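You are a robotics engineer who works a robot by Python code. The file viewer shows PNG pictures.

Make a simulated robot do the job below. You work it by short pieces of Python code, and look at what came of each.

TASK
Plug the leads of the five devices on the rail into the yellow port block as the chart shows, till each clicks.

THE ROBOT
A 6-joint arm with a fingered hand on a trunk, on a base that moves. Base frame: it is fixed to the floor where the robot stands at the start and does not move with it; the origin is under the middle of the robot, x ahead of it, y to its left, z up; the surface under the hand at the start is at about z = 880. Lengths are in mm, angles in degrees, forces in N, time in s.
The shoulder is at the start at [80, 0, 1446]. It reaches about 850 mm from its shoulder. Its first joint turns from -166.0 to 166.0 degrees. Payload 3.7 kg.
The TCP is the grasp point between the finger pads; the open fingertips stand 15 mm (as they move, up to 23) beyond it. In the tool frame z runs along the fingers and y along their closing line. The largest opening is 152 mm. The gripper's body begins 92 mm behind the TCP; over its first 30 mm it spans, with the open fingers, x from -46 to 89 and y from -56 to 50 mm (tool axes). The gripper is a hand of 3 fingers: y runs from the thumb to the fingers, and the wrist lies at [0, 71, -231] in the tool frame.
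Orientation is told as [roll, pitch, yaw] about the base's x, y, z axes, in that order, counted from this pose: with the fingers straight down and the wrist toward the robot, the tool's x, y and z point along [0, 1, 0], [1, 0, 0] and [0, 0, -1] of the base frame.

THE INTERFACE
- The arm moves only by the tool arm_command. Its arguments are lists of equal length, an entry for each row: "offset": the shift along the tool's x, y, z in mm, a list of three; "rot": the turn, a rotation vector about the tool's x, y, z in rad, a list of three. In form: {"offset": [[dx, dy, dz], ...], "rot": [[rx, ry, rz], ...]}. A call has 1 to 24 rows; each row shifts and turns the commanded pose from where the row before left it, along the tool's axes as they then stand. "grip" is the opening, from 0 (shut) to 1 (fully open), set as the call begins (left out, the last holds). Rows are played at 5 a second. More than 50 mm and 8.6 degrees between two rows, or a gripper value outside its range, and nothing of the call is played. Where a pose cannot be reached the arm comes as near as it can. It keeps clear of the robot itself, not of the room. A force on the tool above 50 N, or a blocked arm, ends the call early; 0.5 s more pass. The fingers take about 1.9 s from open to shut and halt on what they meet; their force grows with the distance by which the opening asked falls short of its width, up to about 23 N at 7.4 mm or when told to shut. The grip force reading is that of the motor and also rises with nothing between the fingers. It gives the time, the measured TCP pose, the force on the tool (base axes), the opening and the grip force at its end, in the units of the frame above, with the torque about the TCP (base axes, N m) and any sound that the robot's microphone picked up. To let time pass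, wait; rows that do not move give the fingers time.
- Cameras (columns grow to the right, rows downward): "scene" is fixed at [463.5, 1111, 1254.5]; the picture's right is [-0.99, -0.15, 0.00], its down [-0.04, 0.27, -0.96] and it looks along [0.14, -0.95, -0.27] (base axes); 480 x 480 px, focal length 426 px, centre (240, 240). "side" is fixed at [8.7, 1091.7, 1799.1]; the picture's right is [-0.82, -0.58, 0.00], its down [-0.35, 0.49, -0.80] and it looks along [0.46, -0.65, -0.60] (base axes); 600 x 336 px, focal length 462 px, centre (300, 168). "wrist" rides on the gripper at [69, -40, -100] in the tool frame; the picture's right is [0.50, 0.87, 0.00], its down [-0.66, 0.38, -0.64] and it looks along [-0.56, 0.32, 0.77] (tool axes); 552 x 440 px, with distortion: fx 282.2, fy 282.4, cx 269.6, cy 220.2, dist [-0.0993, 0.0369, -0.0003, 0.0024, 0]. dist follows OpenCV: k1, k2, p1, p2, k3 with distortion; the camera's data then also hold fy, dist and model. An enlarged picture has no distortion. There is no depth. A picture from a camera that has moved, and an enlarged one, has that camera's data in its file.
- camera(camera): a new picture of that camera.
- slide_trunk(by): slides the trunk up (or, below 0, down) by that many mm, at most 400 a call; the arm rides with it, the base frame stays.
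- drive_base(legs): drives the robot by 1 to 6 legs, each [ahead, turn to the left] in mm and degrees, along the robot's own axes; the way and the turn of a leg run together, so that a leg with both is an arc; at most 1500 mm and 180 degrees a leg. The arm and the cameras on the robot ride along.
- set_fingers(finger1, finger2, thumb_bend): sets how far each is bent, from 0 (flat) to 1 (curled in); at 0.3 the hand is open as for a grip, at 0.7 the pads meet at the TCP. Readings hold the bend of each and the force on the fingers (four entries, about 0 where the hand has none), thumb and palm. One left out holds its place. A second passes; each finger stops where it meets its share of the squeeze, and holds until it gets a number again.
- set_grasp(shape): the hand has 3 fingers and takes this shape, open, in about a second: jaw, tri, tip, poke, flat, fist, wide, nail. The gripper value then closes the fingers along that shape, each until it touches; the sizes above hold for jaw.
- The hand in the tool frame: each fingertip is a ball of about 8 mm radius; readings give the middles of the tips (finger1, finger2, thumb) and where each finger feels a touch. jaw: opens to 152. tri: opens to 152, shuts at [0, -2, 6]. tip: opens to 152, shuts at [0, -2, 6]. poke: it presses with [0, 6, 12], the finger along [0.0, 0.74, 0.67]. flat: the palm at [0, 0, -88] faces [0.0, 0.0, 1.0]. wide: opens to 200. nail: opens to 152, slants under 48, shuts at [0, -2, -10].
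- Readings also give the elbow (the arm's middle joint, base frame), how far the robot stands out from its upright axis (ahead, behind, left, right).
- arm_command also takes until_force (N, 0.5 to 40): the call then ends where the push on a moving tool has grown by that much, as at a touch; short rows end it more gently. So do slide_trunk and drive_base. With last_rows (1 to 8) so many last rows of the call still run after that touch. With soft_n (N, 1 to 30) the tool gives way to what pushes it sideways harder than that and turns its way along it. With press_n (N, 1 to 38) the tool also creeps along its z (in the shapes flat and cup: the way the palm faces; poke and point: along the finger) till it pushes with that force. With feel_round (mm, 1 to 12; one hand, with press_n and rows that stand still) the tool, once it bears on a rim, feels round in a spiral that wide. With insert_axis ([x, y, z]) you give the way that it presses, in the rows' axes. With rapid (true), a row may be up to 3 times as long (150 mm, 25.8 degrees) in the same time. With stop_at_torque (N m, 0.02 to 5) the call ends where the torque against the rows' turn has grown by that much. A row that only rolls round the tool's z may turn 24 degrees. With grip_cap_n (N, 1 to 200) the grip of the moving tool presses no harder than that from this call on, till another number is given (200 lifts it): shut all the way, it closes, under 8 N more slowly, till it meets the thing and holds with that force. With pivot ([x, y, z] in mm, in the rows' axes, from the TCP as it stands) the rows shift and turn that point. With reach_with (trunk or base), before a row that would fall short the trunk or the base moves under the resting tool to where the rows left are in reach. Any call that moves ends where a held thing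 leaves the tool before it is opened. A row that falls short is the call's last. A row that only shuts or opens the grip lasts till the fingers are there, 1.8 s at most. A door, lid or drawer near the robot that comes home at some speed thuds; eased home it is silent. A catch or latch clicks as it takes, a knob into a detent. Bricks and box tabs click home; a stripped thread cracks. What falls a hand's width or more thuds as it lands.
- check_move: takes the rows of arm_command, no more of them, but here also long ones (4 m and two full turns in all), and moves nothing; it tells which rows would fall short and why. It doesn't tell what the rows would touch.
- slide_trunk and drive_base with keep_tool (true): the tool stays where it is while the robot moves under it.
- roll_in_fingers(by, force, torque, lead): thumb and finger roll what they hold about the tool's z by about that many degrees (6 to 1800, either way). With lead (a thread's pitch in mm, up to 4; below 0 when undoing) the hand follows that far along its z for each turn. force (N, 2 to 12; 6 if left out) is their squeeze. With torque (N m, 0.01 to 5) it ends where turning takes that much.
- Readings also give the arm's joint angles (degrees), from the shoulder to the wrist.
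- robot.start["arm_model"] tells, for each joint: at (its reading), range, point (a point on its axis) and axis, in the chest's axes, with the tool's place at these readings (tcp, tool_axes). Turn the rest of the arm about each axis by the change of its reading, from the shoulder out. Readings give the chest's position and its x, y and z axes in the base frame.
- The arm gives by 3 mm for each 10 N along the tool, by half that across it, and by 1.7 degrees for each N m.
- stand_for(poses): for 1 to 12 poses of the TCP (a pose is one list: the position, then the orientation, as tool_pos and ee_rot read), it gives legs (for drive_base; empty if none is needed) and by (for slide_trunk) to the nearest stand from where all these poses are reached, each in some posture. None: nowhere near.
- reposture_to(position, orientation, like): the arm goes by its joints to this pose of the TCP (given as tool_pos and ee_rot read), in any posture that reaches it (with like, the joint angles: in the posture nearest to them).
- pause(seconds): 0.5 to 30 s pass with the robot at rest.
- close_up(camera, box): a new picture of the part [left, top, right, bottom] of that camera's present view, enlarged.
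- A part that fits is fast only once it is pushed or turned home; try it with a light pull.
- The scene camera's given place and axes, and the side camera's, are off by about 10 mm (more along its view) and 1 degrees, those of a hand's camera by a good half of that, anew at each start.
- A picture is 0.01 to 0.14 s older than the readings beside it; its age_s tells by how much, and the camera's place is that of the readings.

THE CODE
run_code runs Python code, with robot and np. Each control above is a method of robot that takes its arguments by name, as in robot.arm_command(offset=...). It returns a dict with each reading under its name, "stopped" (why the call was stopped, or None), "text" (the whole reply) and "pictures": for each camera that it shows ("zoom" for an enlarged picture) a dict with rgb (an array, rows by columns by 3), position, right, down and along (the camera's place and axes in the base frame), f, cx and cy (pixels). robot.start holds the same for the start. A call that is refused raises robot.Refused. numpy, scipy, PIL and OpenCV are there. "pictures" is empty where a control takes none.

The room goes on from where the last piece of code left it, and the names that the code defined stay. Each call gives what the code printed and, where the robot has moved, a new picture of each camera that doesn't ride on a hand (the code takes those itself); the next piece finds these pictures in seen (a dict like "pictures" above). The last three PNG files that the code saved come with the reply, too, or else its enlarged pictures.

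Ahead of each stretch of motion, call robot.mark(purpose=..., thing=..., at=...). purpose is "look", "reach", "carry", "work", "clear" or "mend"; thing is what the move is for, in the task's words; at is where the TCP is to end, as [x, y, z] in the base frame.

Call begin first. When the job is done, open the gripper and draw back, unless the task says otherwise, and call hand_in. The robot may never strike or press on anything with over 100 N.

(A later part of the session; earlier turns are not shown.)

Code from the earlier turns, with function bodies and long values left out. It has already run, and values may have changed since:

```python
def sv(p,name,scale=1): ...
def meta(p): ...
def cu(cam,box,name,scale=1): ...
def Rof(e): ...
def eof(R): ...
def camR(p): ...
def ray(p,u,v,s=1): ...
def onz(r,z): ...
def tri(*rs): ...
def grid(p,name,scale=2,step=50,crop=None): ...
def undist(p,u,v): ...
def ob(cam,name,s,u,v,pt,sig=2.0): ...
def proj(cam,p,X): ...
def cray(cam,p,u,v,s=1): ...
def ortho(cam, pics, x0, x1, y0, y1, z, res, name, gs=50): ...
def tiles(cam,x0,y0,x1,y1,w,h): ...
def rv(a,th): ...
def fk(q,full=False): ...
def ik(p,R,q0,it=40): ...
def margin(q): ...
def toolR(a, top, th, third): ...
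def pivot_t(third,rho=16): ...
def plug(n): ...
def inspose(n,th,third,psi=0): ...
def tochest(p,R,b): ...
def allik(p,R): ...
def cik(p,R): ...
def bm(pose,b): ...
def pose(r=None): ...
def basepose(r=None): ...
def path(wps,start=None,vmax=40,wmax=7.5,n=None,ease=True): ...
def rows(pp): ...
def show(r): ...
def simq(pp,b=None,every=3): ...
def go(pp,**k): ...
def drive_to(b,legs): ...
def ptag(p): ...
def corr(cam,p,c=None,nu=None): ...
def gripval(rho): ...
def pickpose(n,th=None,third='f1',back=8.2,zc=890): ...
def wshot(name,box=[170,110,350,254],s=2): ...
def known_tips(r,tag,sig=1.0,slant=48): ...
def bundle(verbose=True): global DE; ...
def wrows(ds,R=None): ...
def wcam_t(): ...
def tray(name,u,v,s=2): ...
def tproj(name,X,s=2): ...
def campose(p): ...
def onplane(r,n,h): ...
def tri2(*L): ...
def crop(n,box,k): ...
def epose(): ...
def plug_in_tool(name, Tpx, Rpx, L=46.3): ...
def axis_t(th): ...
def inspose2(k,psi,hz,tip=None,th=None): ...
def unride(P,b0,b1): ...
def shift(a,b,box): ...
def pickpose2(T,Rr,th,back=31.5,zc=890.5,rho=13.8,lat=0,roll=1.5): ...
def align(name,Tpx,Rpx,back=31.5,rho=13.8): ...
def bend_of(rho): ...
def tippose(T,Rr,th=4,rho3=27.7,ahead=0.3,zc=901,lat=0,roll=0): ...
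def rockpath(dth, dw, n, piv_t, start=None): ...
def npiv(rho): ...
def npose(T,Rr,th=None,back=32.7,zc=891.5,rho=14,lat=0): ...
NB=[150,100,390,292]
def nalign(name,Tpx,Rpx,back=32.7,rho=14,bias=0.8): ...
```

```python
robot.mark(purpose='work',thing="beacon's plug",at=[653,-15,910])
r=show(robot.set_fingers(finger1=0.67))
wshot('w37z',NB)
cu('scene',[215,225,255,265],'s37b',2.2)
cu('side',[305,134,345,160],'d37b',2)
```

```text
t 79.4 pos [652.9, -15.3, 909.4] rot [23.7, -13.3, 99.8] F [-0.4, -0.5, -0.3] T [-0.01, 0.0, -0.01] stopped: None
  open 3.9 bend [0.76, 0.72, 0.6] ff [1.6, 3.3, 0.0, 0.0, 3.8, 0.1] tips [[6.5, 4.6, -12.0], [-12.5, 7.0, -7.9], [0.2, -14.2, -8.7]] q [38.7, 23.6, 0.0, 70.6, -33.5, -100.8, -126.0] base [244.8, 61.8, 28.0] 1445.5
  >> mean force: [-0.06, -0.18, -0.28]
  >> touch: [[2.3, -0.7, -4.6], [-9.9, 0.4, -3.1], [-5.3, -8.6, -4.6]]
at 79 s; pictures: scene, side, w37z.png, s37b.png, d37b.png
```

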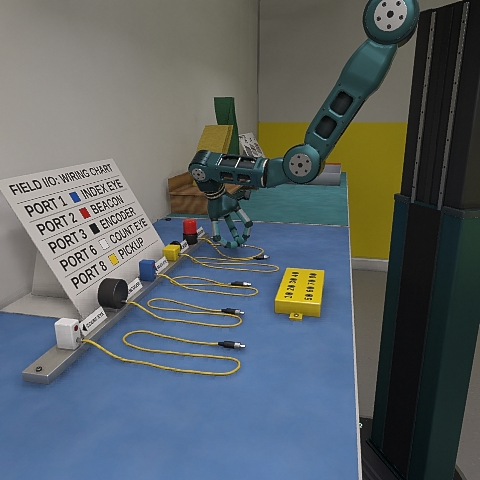

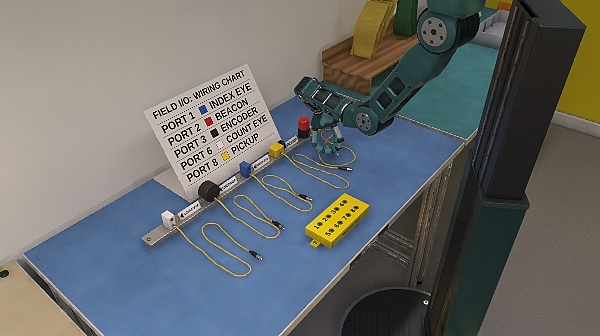

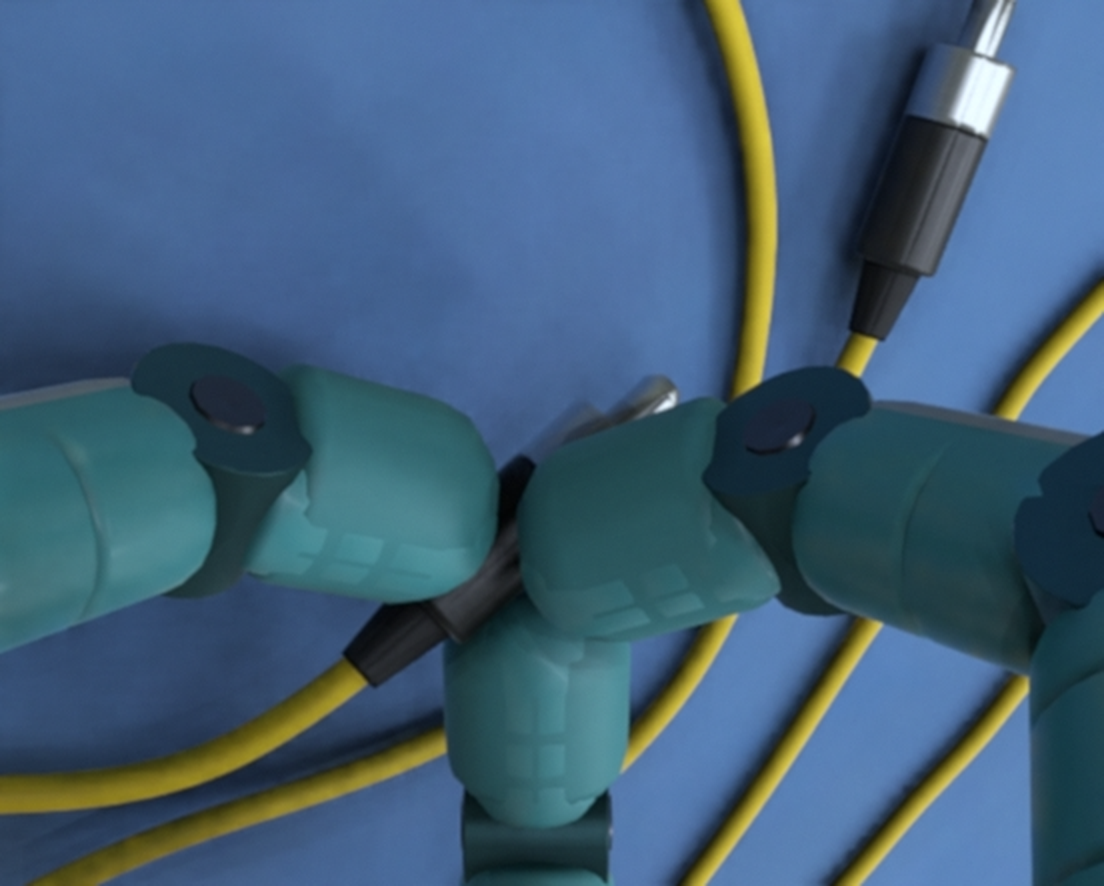

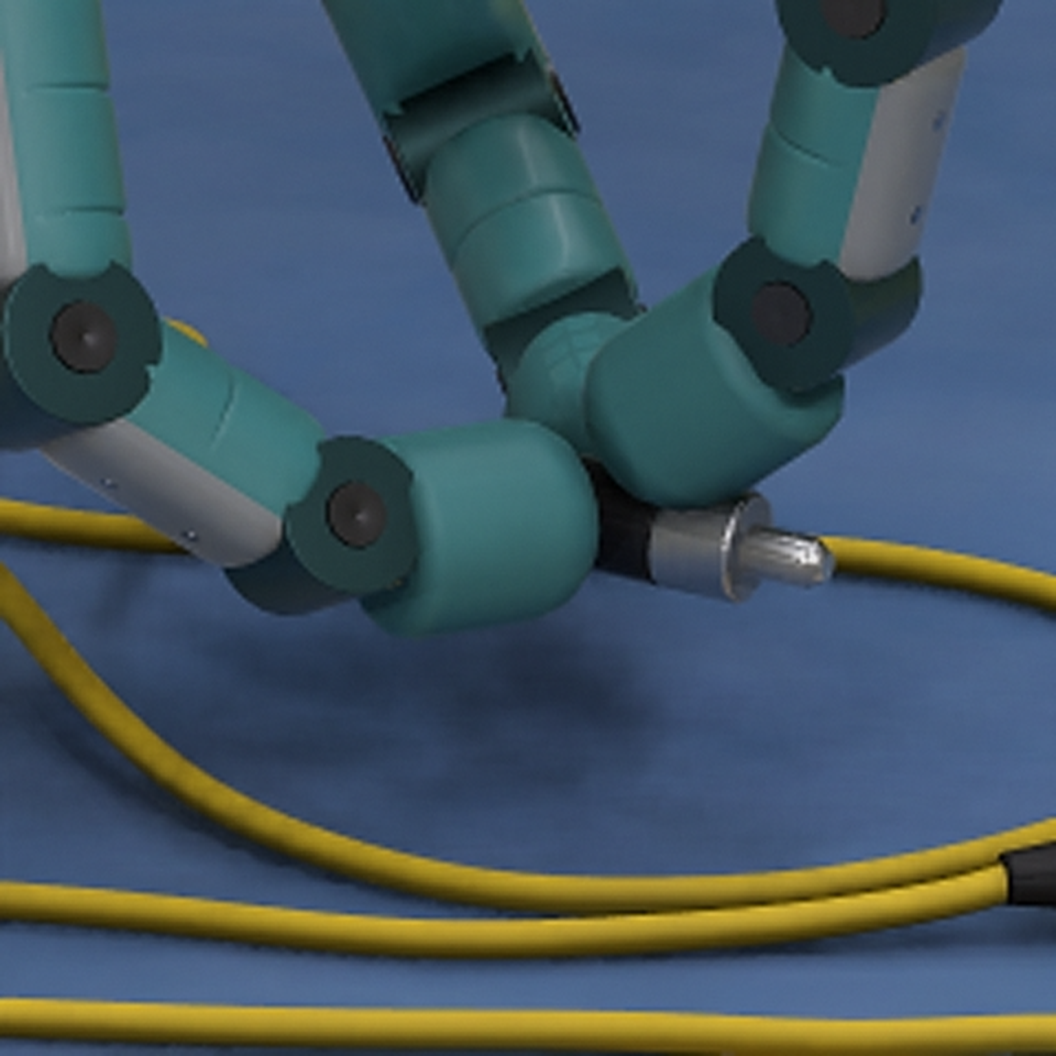

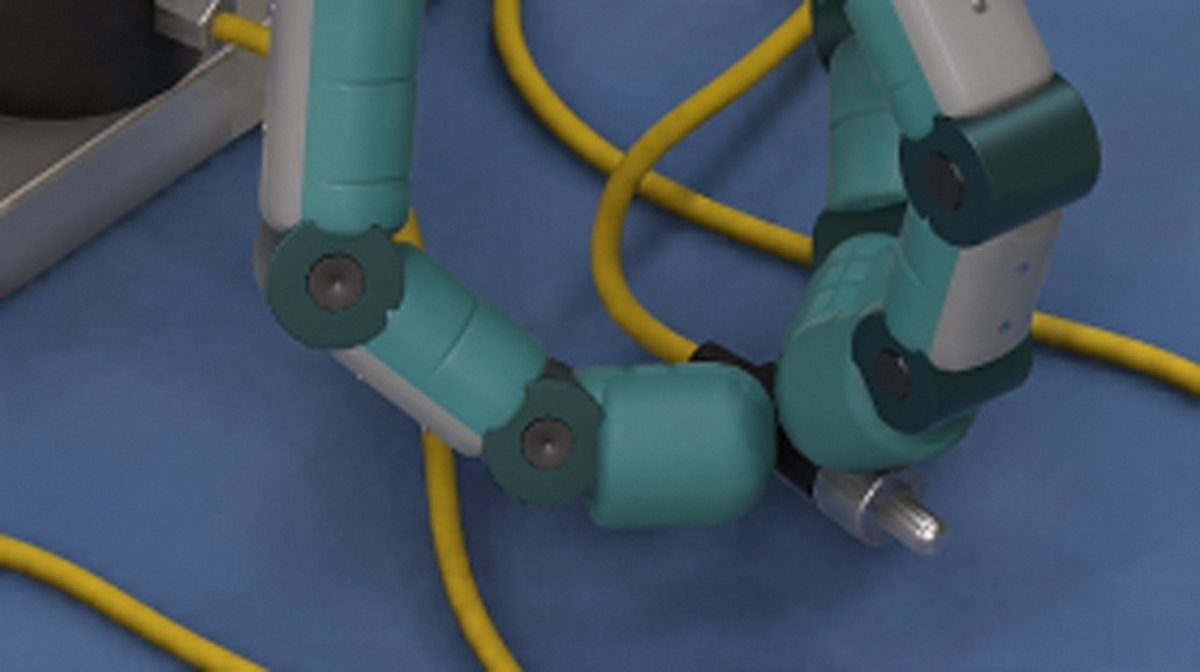

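```python
r=show(robot.arm_command(**wrows([[0,0,0]]*3),grip=0,grip_cap_n=10))
if r['stopped'] is None and r['finger forces'][1]>5:
    r=show(robot.set_fingers(finger1=0.68))
wshot('w38z',NB)
cu('scene',[215,225,255,265],'s38b',2.2)
cu('side',[305,134,345,160],'d38b',2)
```

```text
t 80.2 pos [652.9, -15.3, 909.4] rot [23.7, -13.3, 99.8] F [0.7, 1.6, 0.4] T [-0.01, -0.02, 0.01] stopped: None
  open 6.0 bend [0.77, 0.72, 0.6] ff [4.2, 7.2, 0.0, 0.0, 7.2, 0.0] tips [[4.0, 1.8, -13.6], [-12.5, 7.0, -7.9], [0.2, -14.2, -8.7]] q [38.7, 23.6, 0.0, 70.6, -33.5, -100.8, -126.0] base [244.8, 61.8, 28.0] 1445.5
  >> mean force: [-0.09, -0.2, -0.28]
  >> touch: [[-1.6, -1.2, -6.6], [-10.1, 0.1, -3.4], [-5.1, -8.9, -2.9]]
  >> joints allow a turn about the tool's z of: [40.0, -50.0]
t 81.4 pos [652.9, -15.3, 909.4] rot [23.7, -13.3, 99.8] F [0.3, 0.2, -0.3] T [-0.04, -0.02, 0.01] stopped: None
  open 3.9 bend [0.75, 0.72, 0.6] ff [4.0, 8.7, 0.0, 0.1, 9.2, 0.0] tips [[7.5, 4.8, -9.1], [-12.5, 7.0, -7.9], [0.2, -14.2, -8.7]] q [38.7, 23.6, 0.0, 70.6, -33.5, -100.8, -126.0] base [244.8, 61.8, 28.0] 1445.5
  >> mean force: [-0.03, -0.28, -0.33]
  >> touch: [[1.7, 1.0, -2.1], [-9.9, -0.2, -4.0], [-5.0, -9.7, -2.5]]
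at 82 s; pictures: scene, side, w38z.png, s38b.png, d38b.png
```

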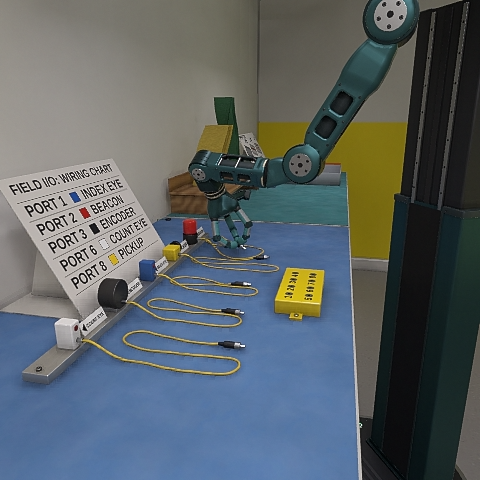

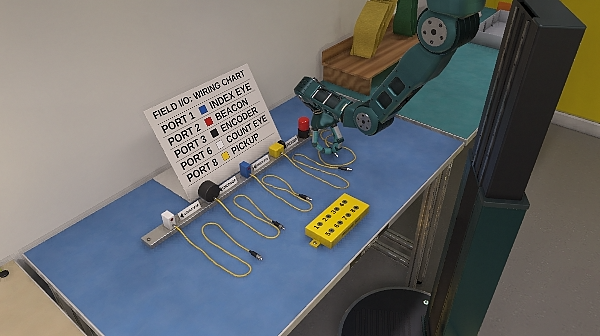

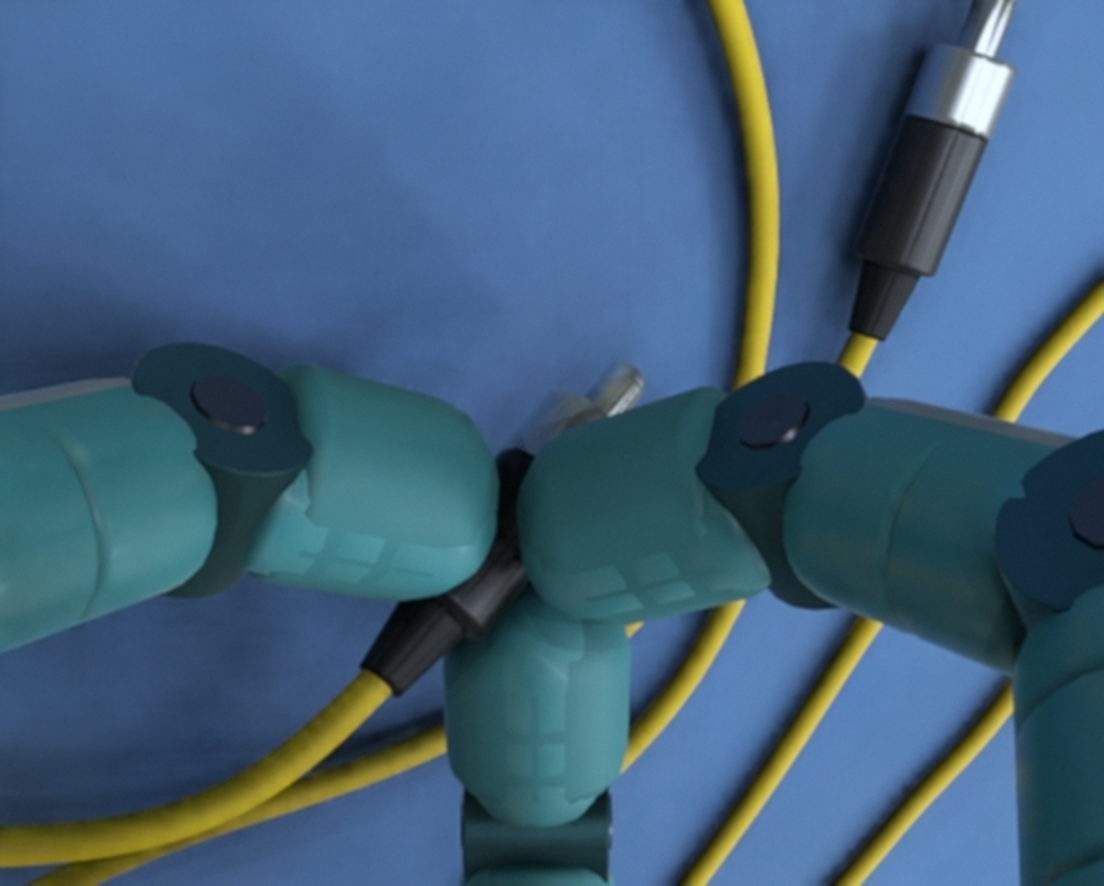

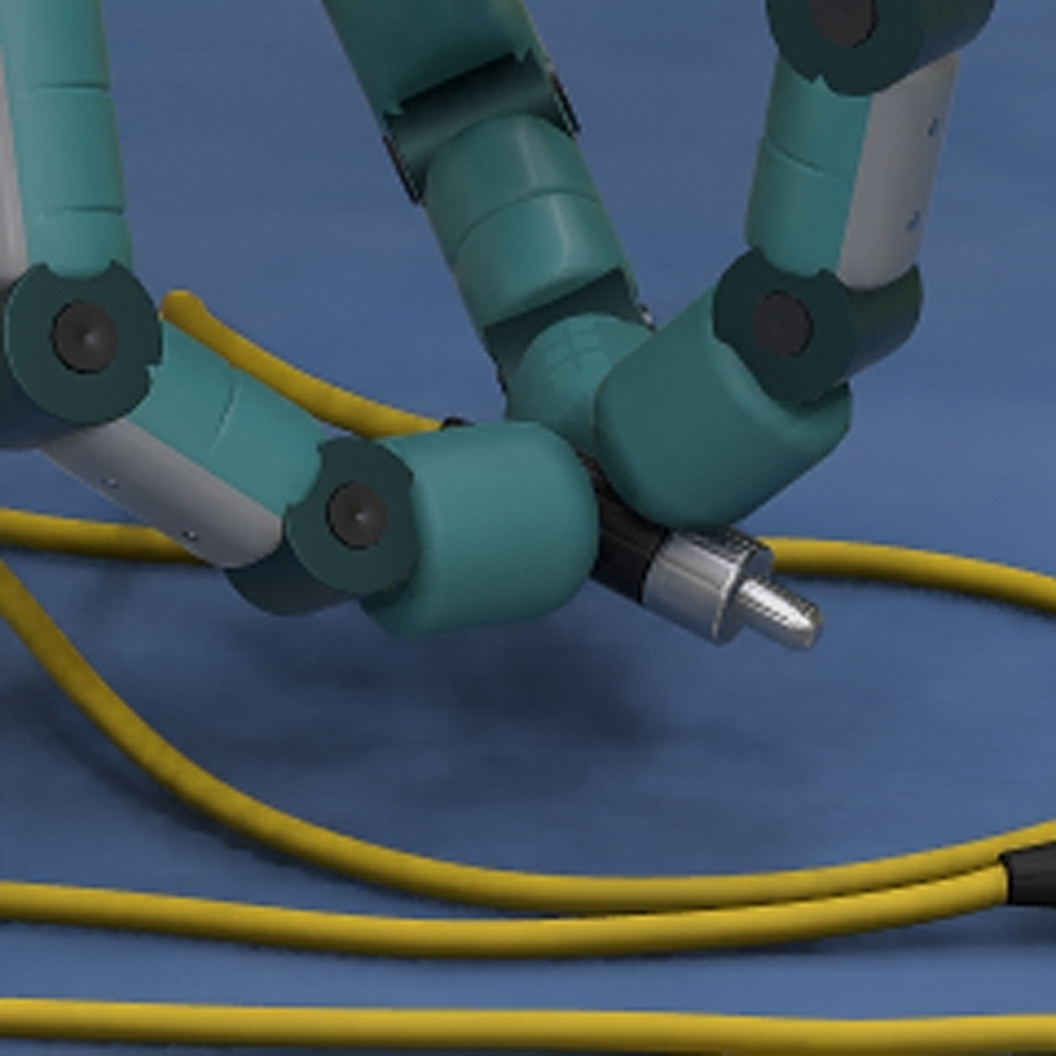

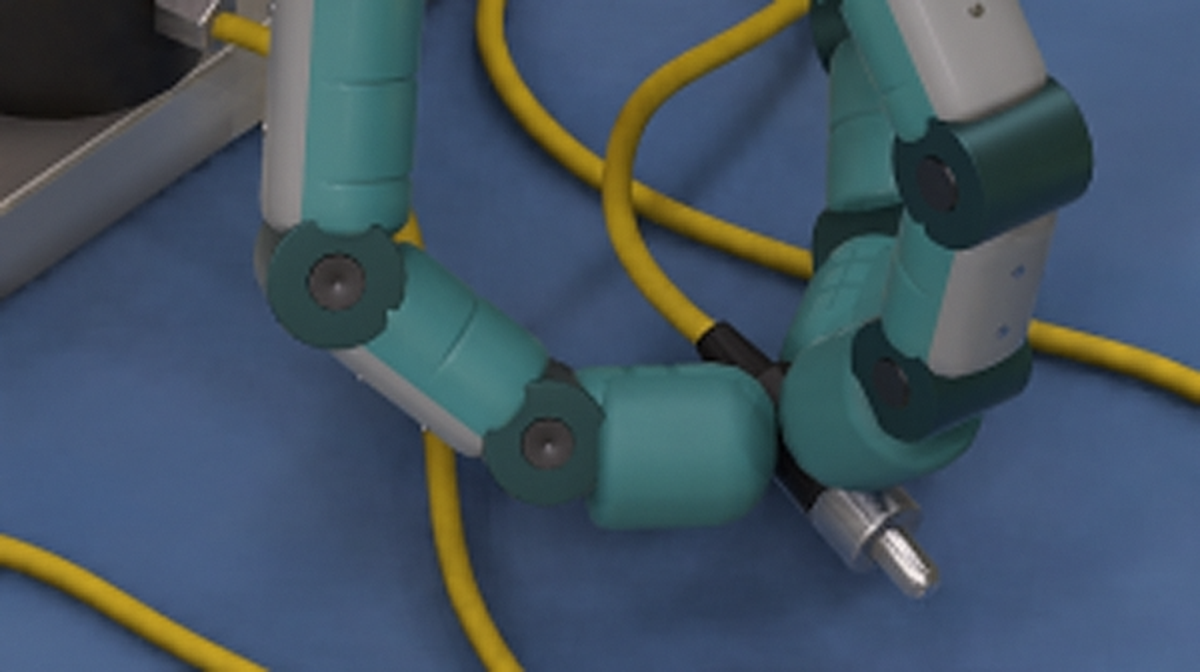

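```python
r=show(robot.set_fingers(finger1=0.66))
wshot('w39z',NB)
cu('scene',[215,225,255,265],'s39b',2.2)
cu('side',[305,134,345,160],'d39b',2)
```

```text
t 82.5 pos [652.9, -15.3, 909.4] rot [23.7, -13.3, 99.8] F [-0.2, -0.7, 0.6] T [0.02, 0.0, -0.02] stopped: None
  open 15.6 bend [0.67, 0.73, 0.6] ff [0.0, 8.7, 0.0, 0.0, 9.0, 0.1] tips [[17.4, 9.4, -1.3], [-11.2, 6.7, -9.4], [0.2, -14.2, -8.7]] q [38.7, 23.6, 0.0, 70.6, -33.5, -100.8, -126.0] base [244.8, 61.8, 28.0] 1445.5
  >> mean force: [0.06, 0.36, -0.04]
  >> touch: [-, [-9.8, 0.2, -3.6], [-3.8, -8.8, -3.4]]
at 83 s; pictures: scene, side, w39z.png, s39b.png, d39b.png
```

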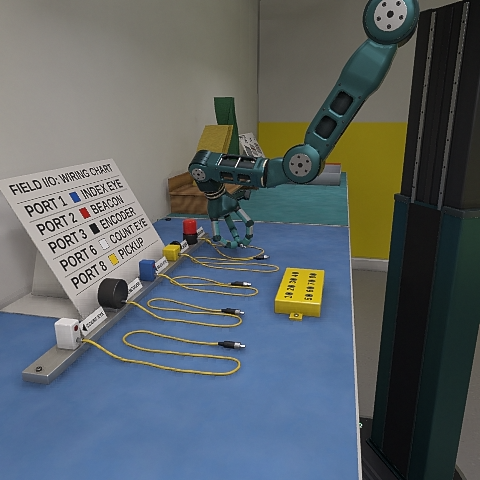

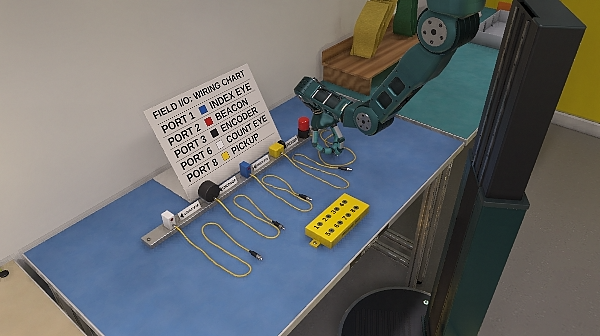

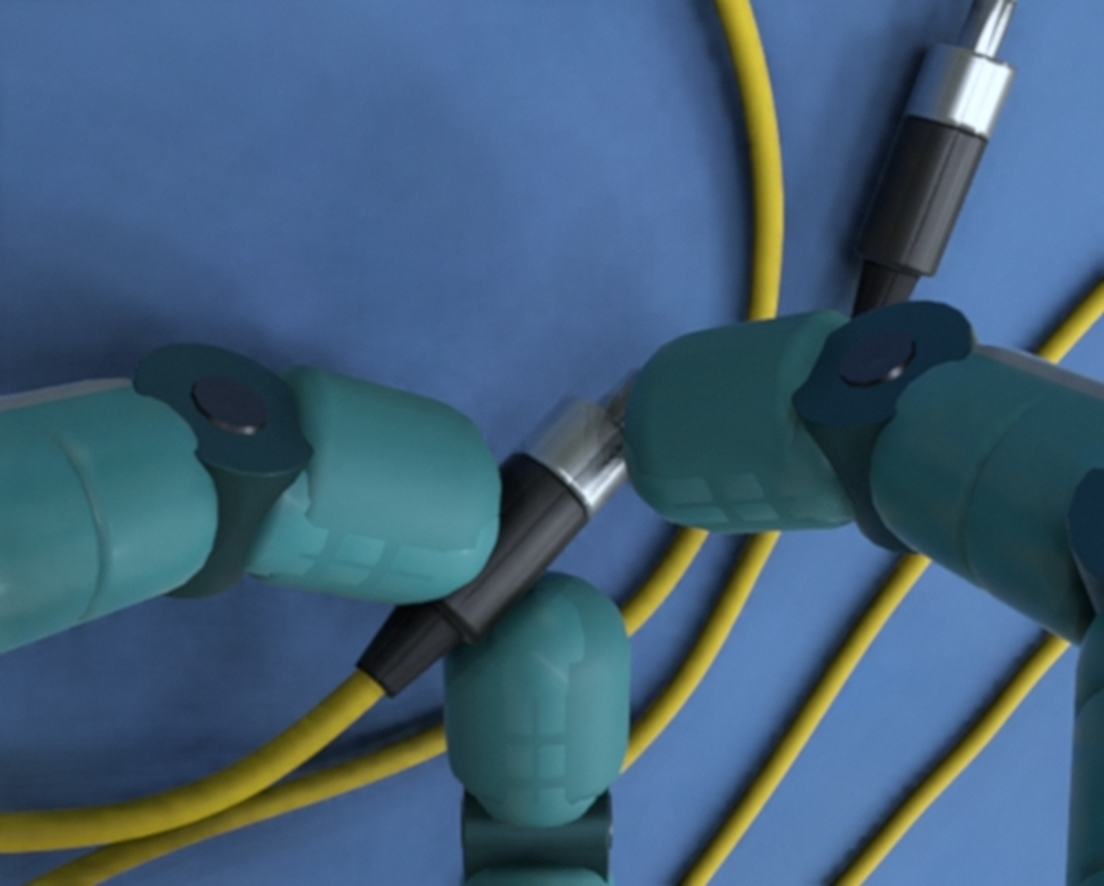

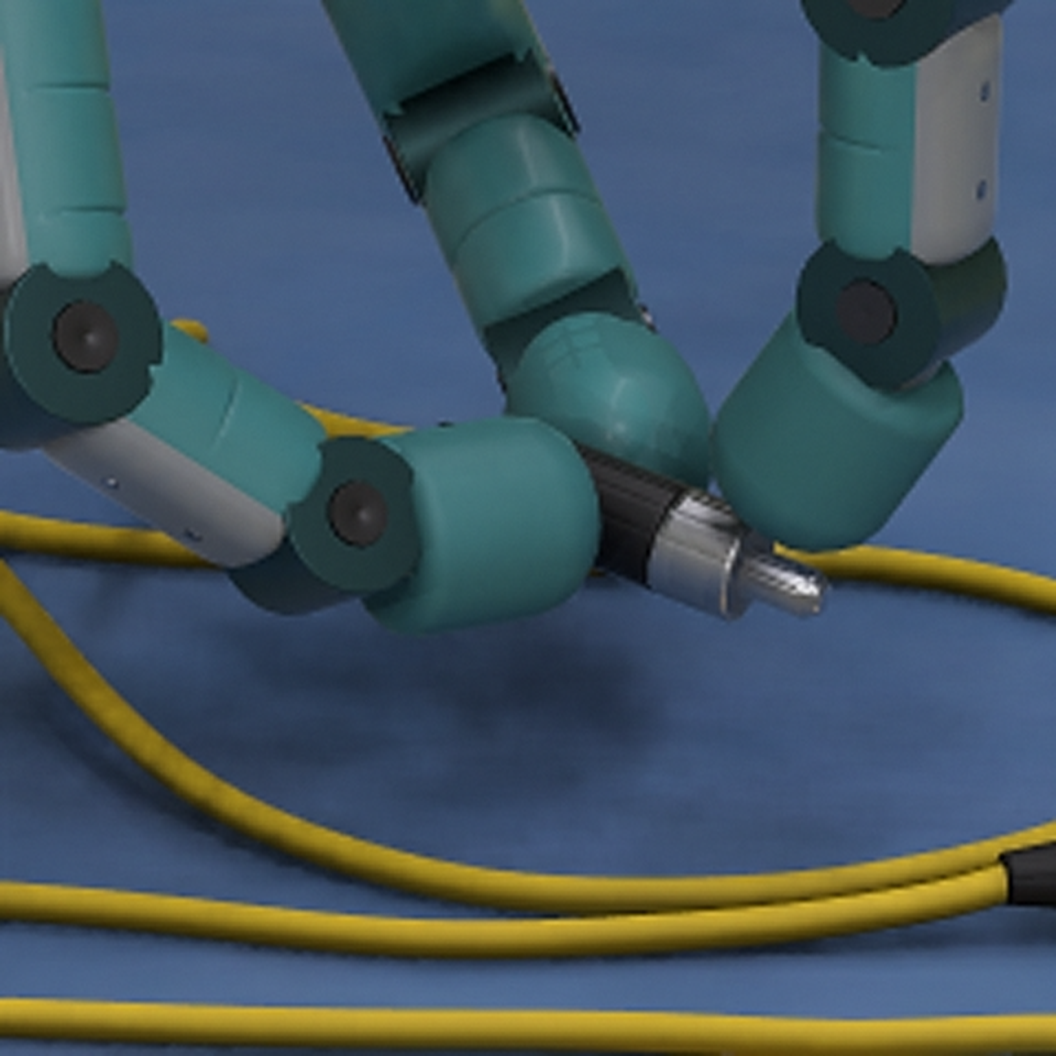

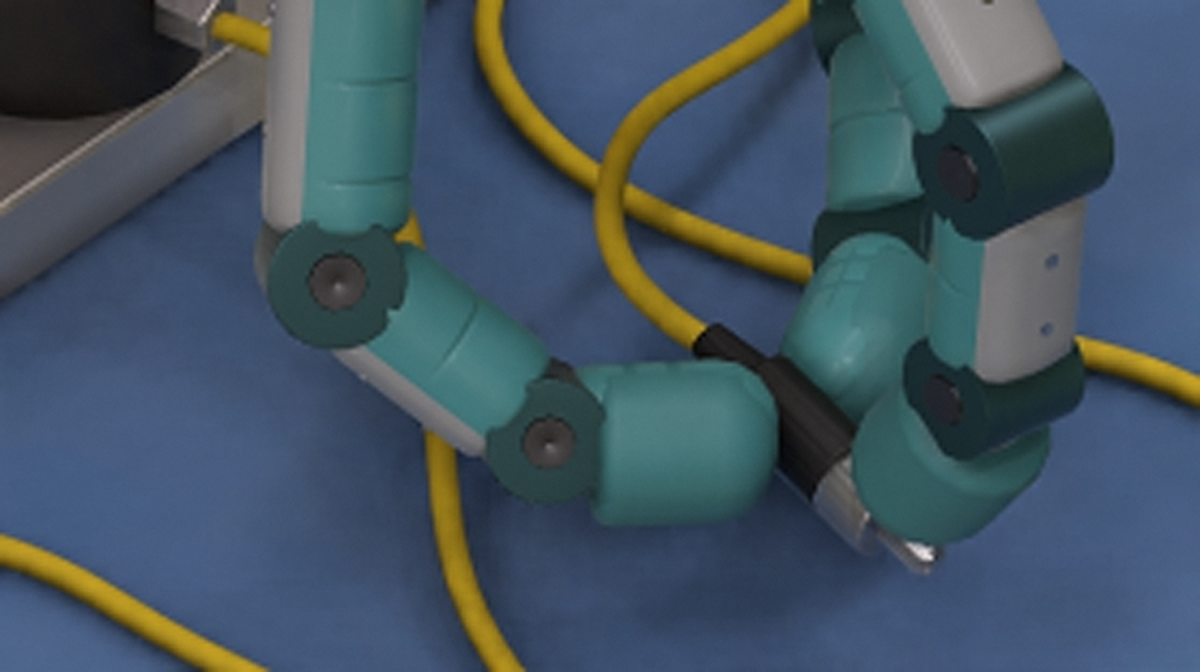

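```python
r=show(robot.set_fingers(finger1=0.74))
wshot('w40z',NB)
cu('scene',[215,225,255,265],'s40b',2.2)
cu('side',[305,134,345,160],'d40b',2)
```

```text
t 83.4 pos [652.9, -15.3, 909.4] rot [23.7, -13.3, 99.8] F [-0.2, -0.1, 0.0] T [0.0, -0.01, 0.0] stopped: None
  open 13.3 bend [0.67, 0.72, 0.6] ff [1.3, 7.1, 0.0, 0.1, 8.2, 0.1] tips [[13.7, 8.1, 2.7], [-11.8, 7.3, -7.9], [0.2, -14.2, -8.7]] q [38.7, 23.6, 0.0, 70.6, -33.5, -100.8, -126.0] base [244.8, 61.8, 28.0] 1445.5
  >> mean force: [0.19, 0.25, -0.06]
  >> touch: [[10.3, 5.9, 5.6], [-10.7, 1.4, -4.3], [-3.9, -8.8, -4.5]]
at 84 s; pictures: scene, side, w40z.png, s40b.png, d40b.png
```

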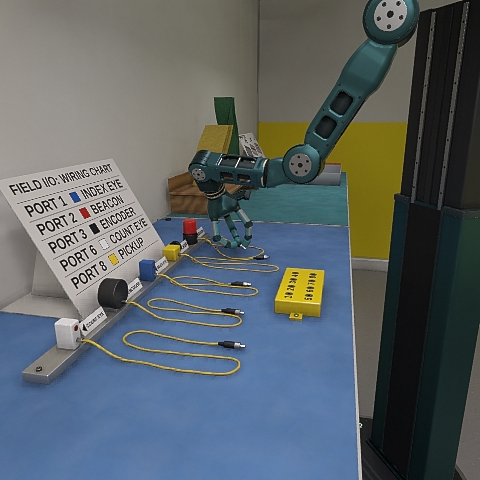

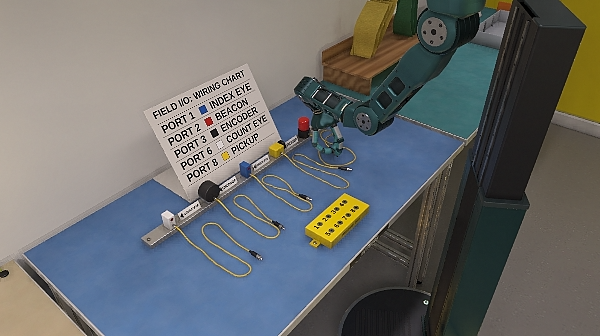

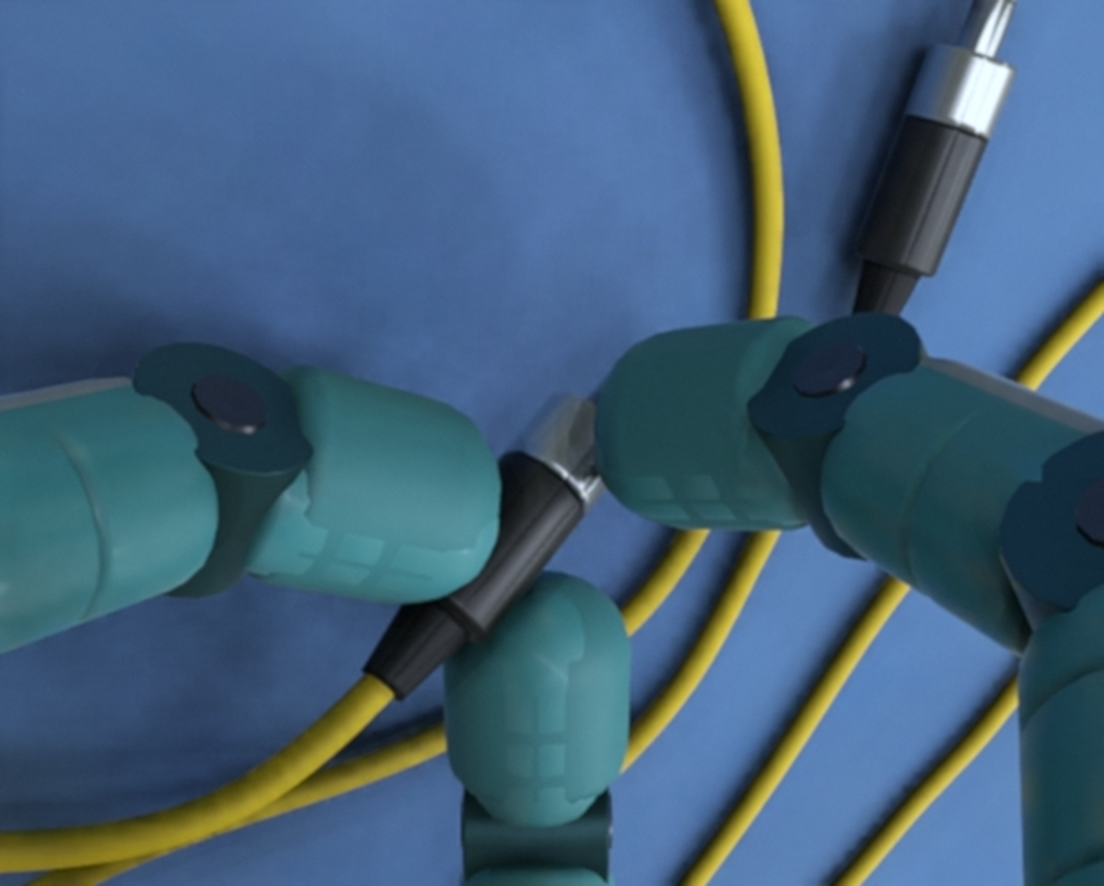

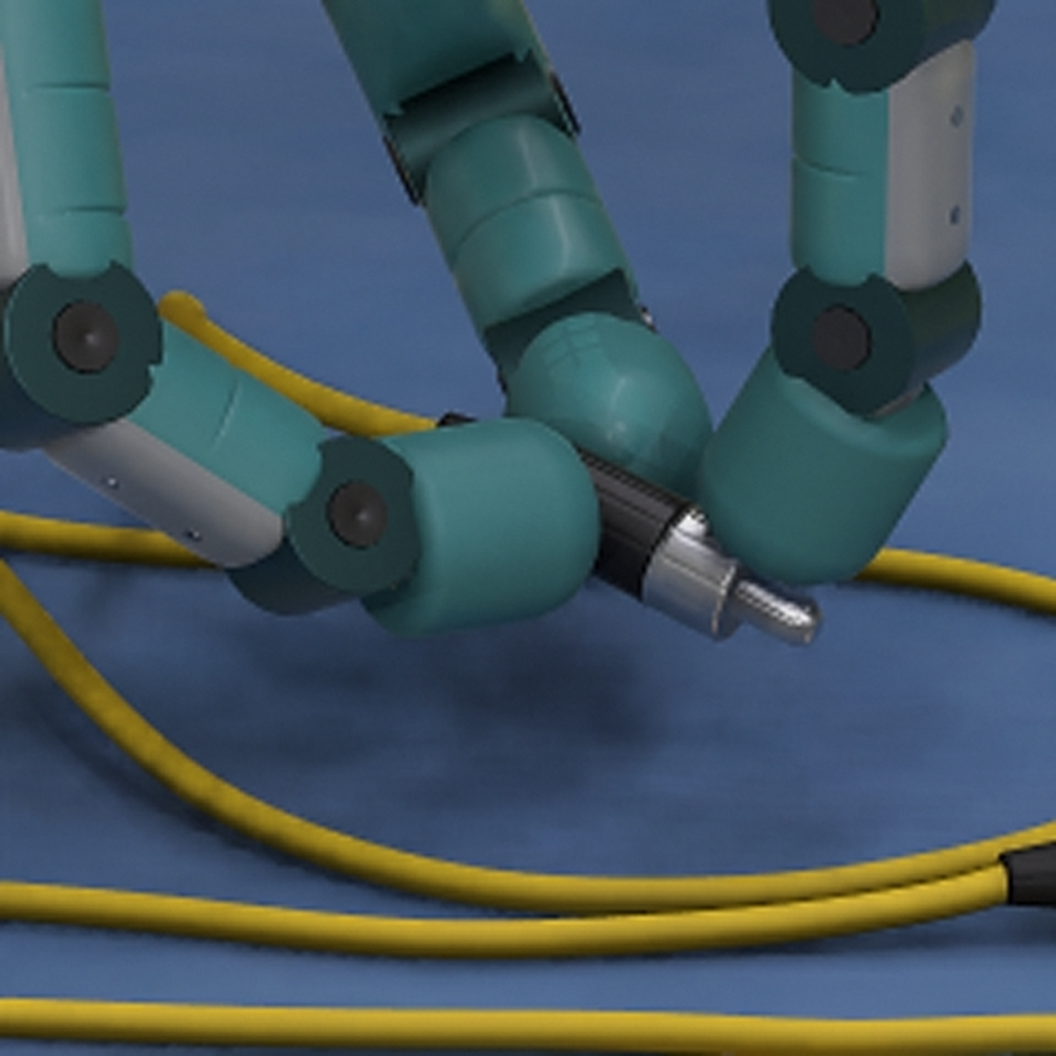

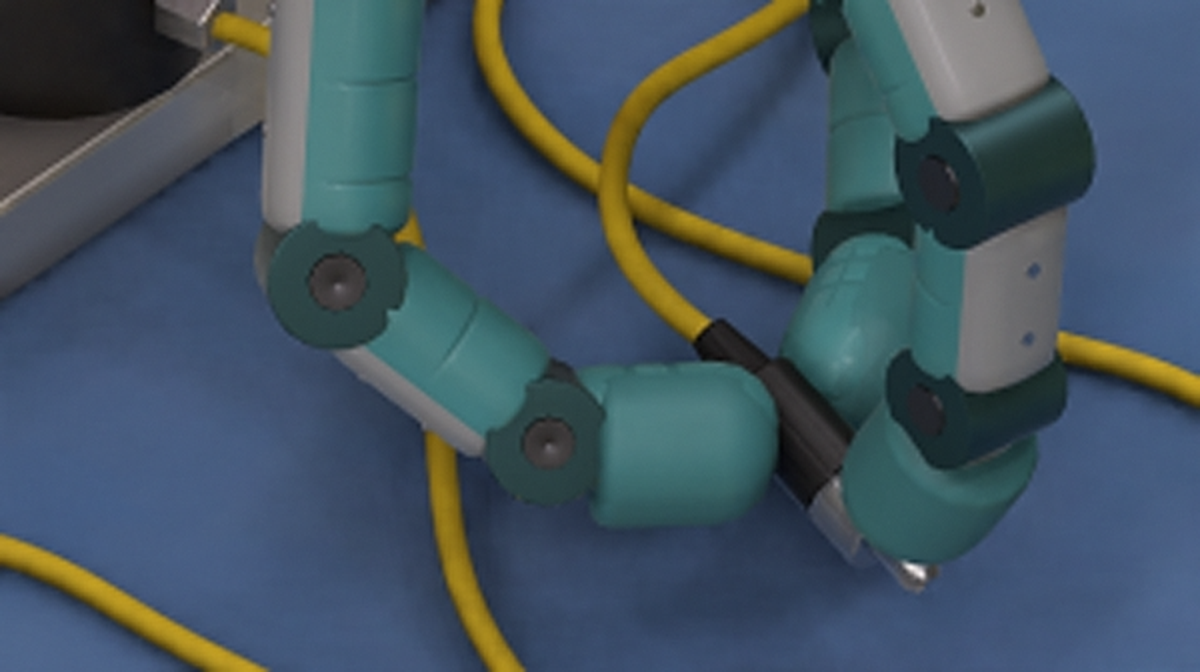

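```python
r=show(robot.set_fingers(finger1=0.72))
wshot('w41z',NB)
cu('scene',[215,225,255,265],'s41b',2.2)
cu('side',[305,134,345,160],'d41b',2)
```

```text
t 84.6 pos [652.9, -15.3, 909.4] rot [23.7, -13.3, 99.8] F [-0.2, 0.8, -0.1] T [0.01, -0.01, 0.02] stopped: None
  open 11.8 bend [0.68, 0.72, 0.6] ff [1.0, 5.7, 0.0, 0.1, 5.8, 0.1] tips [[13.4, 6.8, 3.5], [-12.0, 7.0, -8.9], [0.3, -12.5, -9.3]] q [38.7, 23.6, 0.0, 70.6, -33.5, -100.8, -126.0] base [244.8, 61.8, 28.0] 1445.5
  >> mean force: [-0.1, 0.06, -0.47]
  >> touch: [[7.8, 3.8, 6.8], [-9.7, 0.6, -6.3], [-5.1, -9.0, -4.5]]
at 85 s; pictures: scene, side, w41z.png, s41b.png, d41b.png
```

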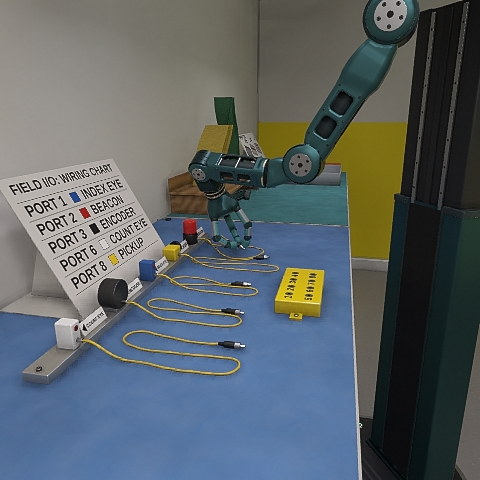

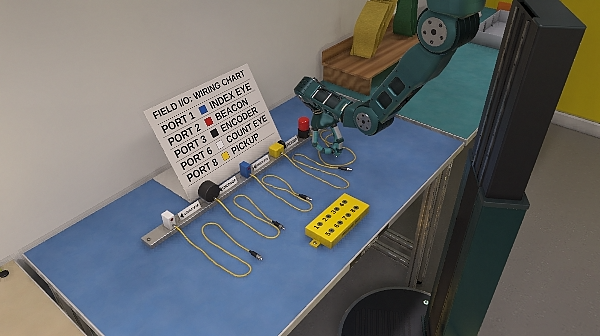

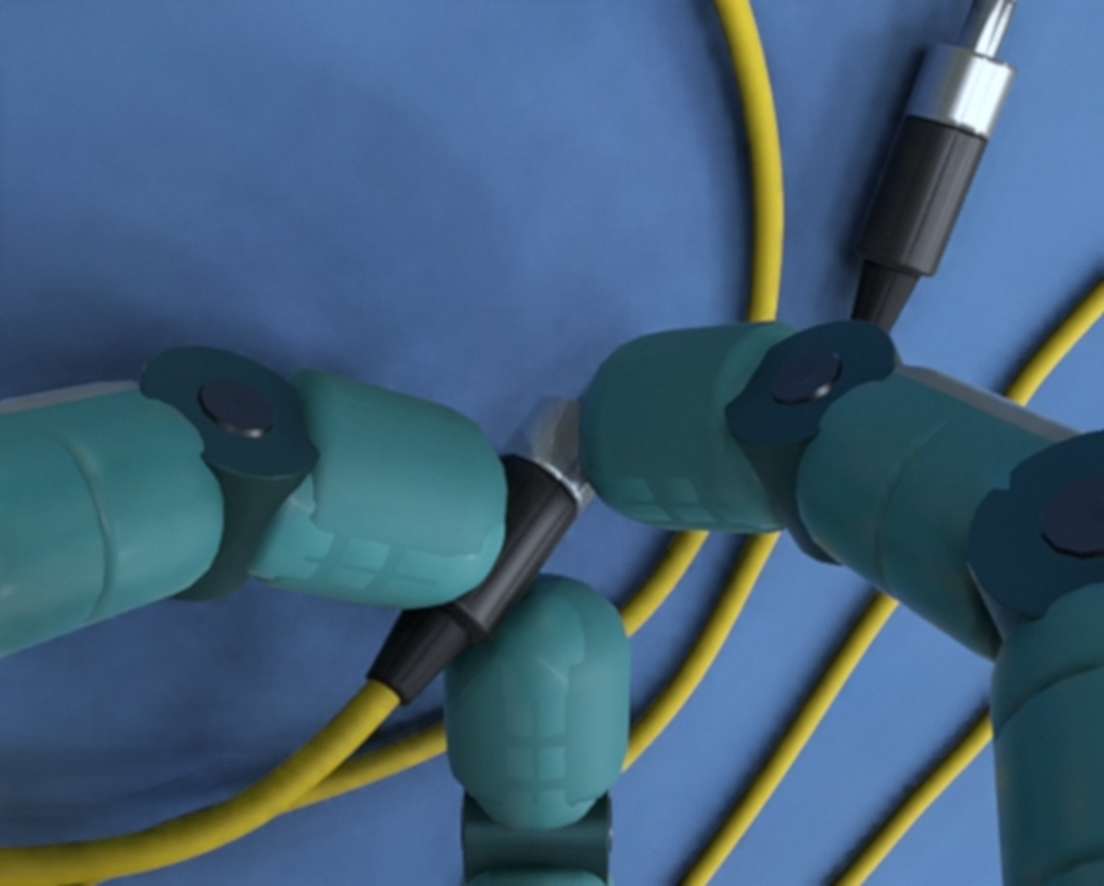

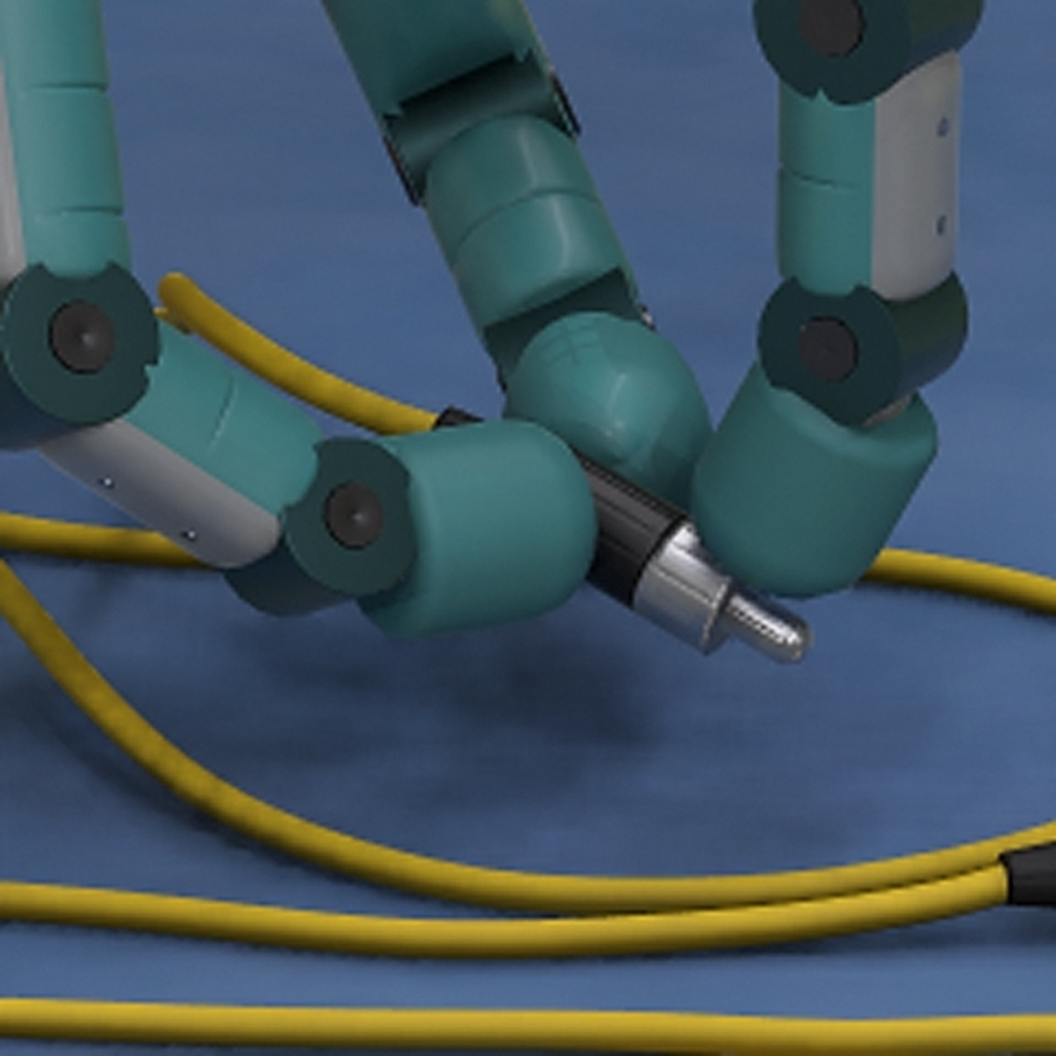

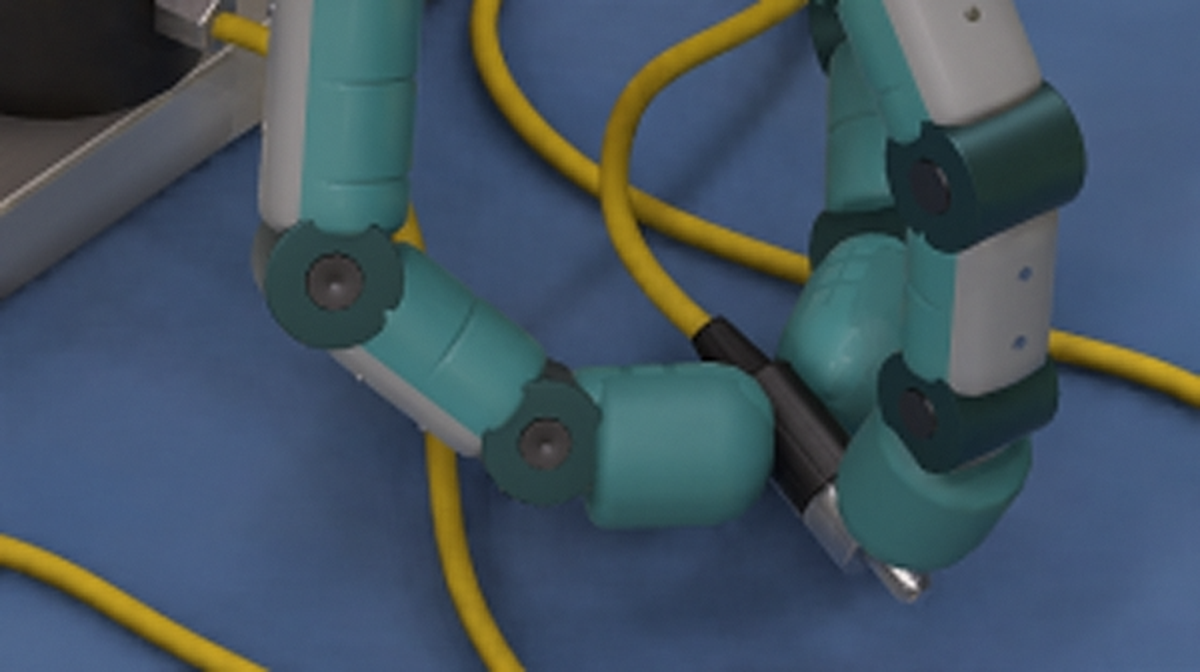

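```python
robot.mark(purpose='carry',thing="beacon's plug",at=[653,-15,925])
r=show(robot.arm_command(**wrows([[0,0,1],[0,0,2],[0,0,4],[0,0,5],[0,0,3],[0,0,0]]),grip=0,grip_cap_n=10))
wshot('w42z',NB)
cu('scene',[215,220,255,260],'s42b',2.2)
cu('side',[305,131,345,157],'d42b',2)
```

```text
t 86.3 pos [653.0, -16.9, 923.7] rot [23.7, -13.3, 99.8] F [-0.5, -1.1, 0.2] T [0.02, 0.03, 0.0] stopped: None
  open 3.2 bend [0.74, 0.73, 0.59] ff [8.8, 11.4, 0.0, 0.0, 11.0, 0.0] tips [[5.4, 3.4, -6.2], [-11.7, 7.8, -10.7], [-0.7, -14.6, -8.3]] q [38.7, 23.6, 0.0, 74.0, -33.9, -103.6, -127.8] base [244.8, 61.8, 28.0] 1445.5
  >> touch: [[0.7, -0.7, 0.0], [-9.8, 1.1, -3.4], [-4.9, -9.3, -2.0]]
  >> joints allow a turn about the tool's z of: [30.0, -50.0]
at 86 s; pictures: scene, side, w42z.png, s42b.png, d42b.png
```

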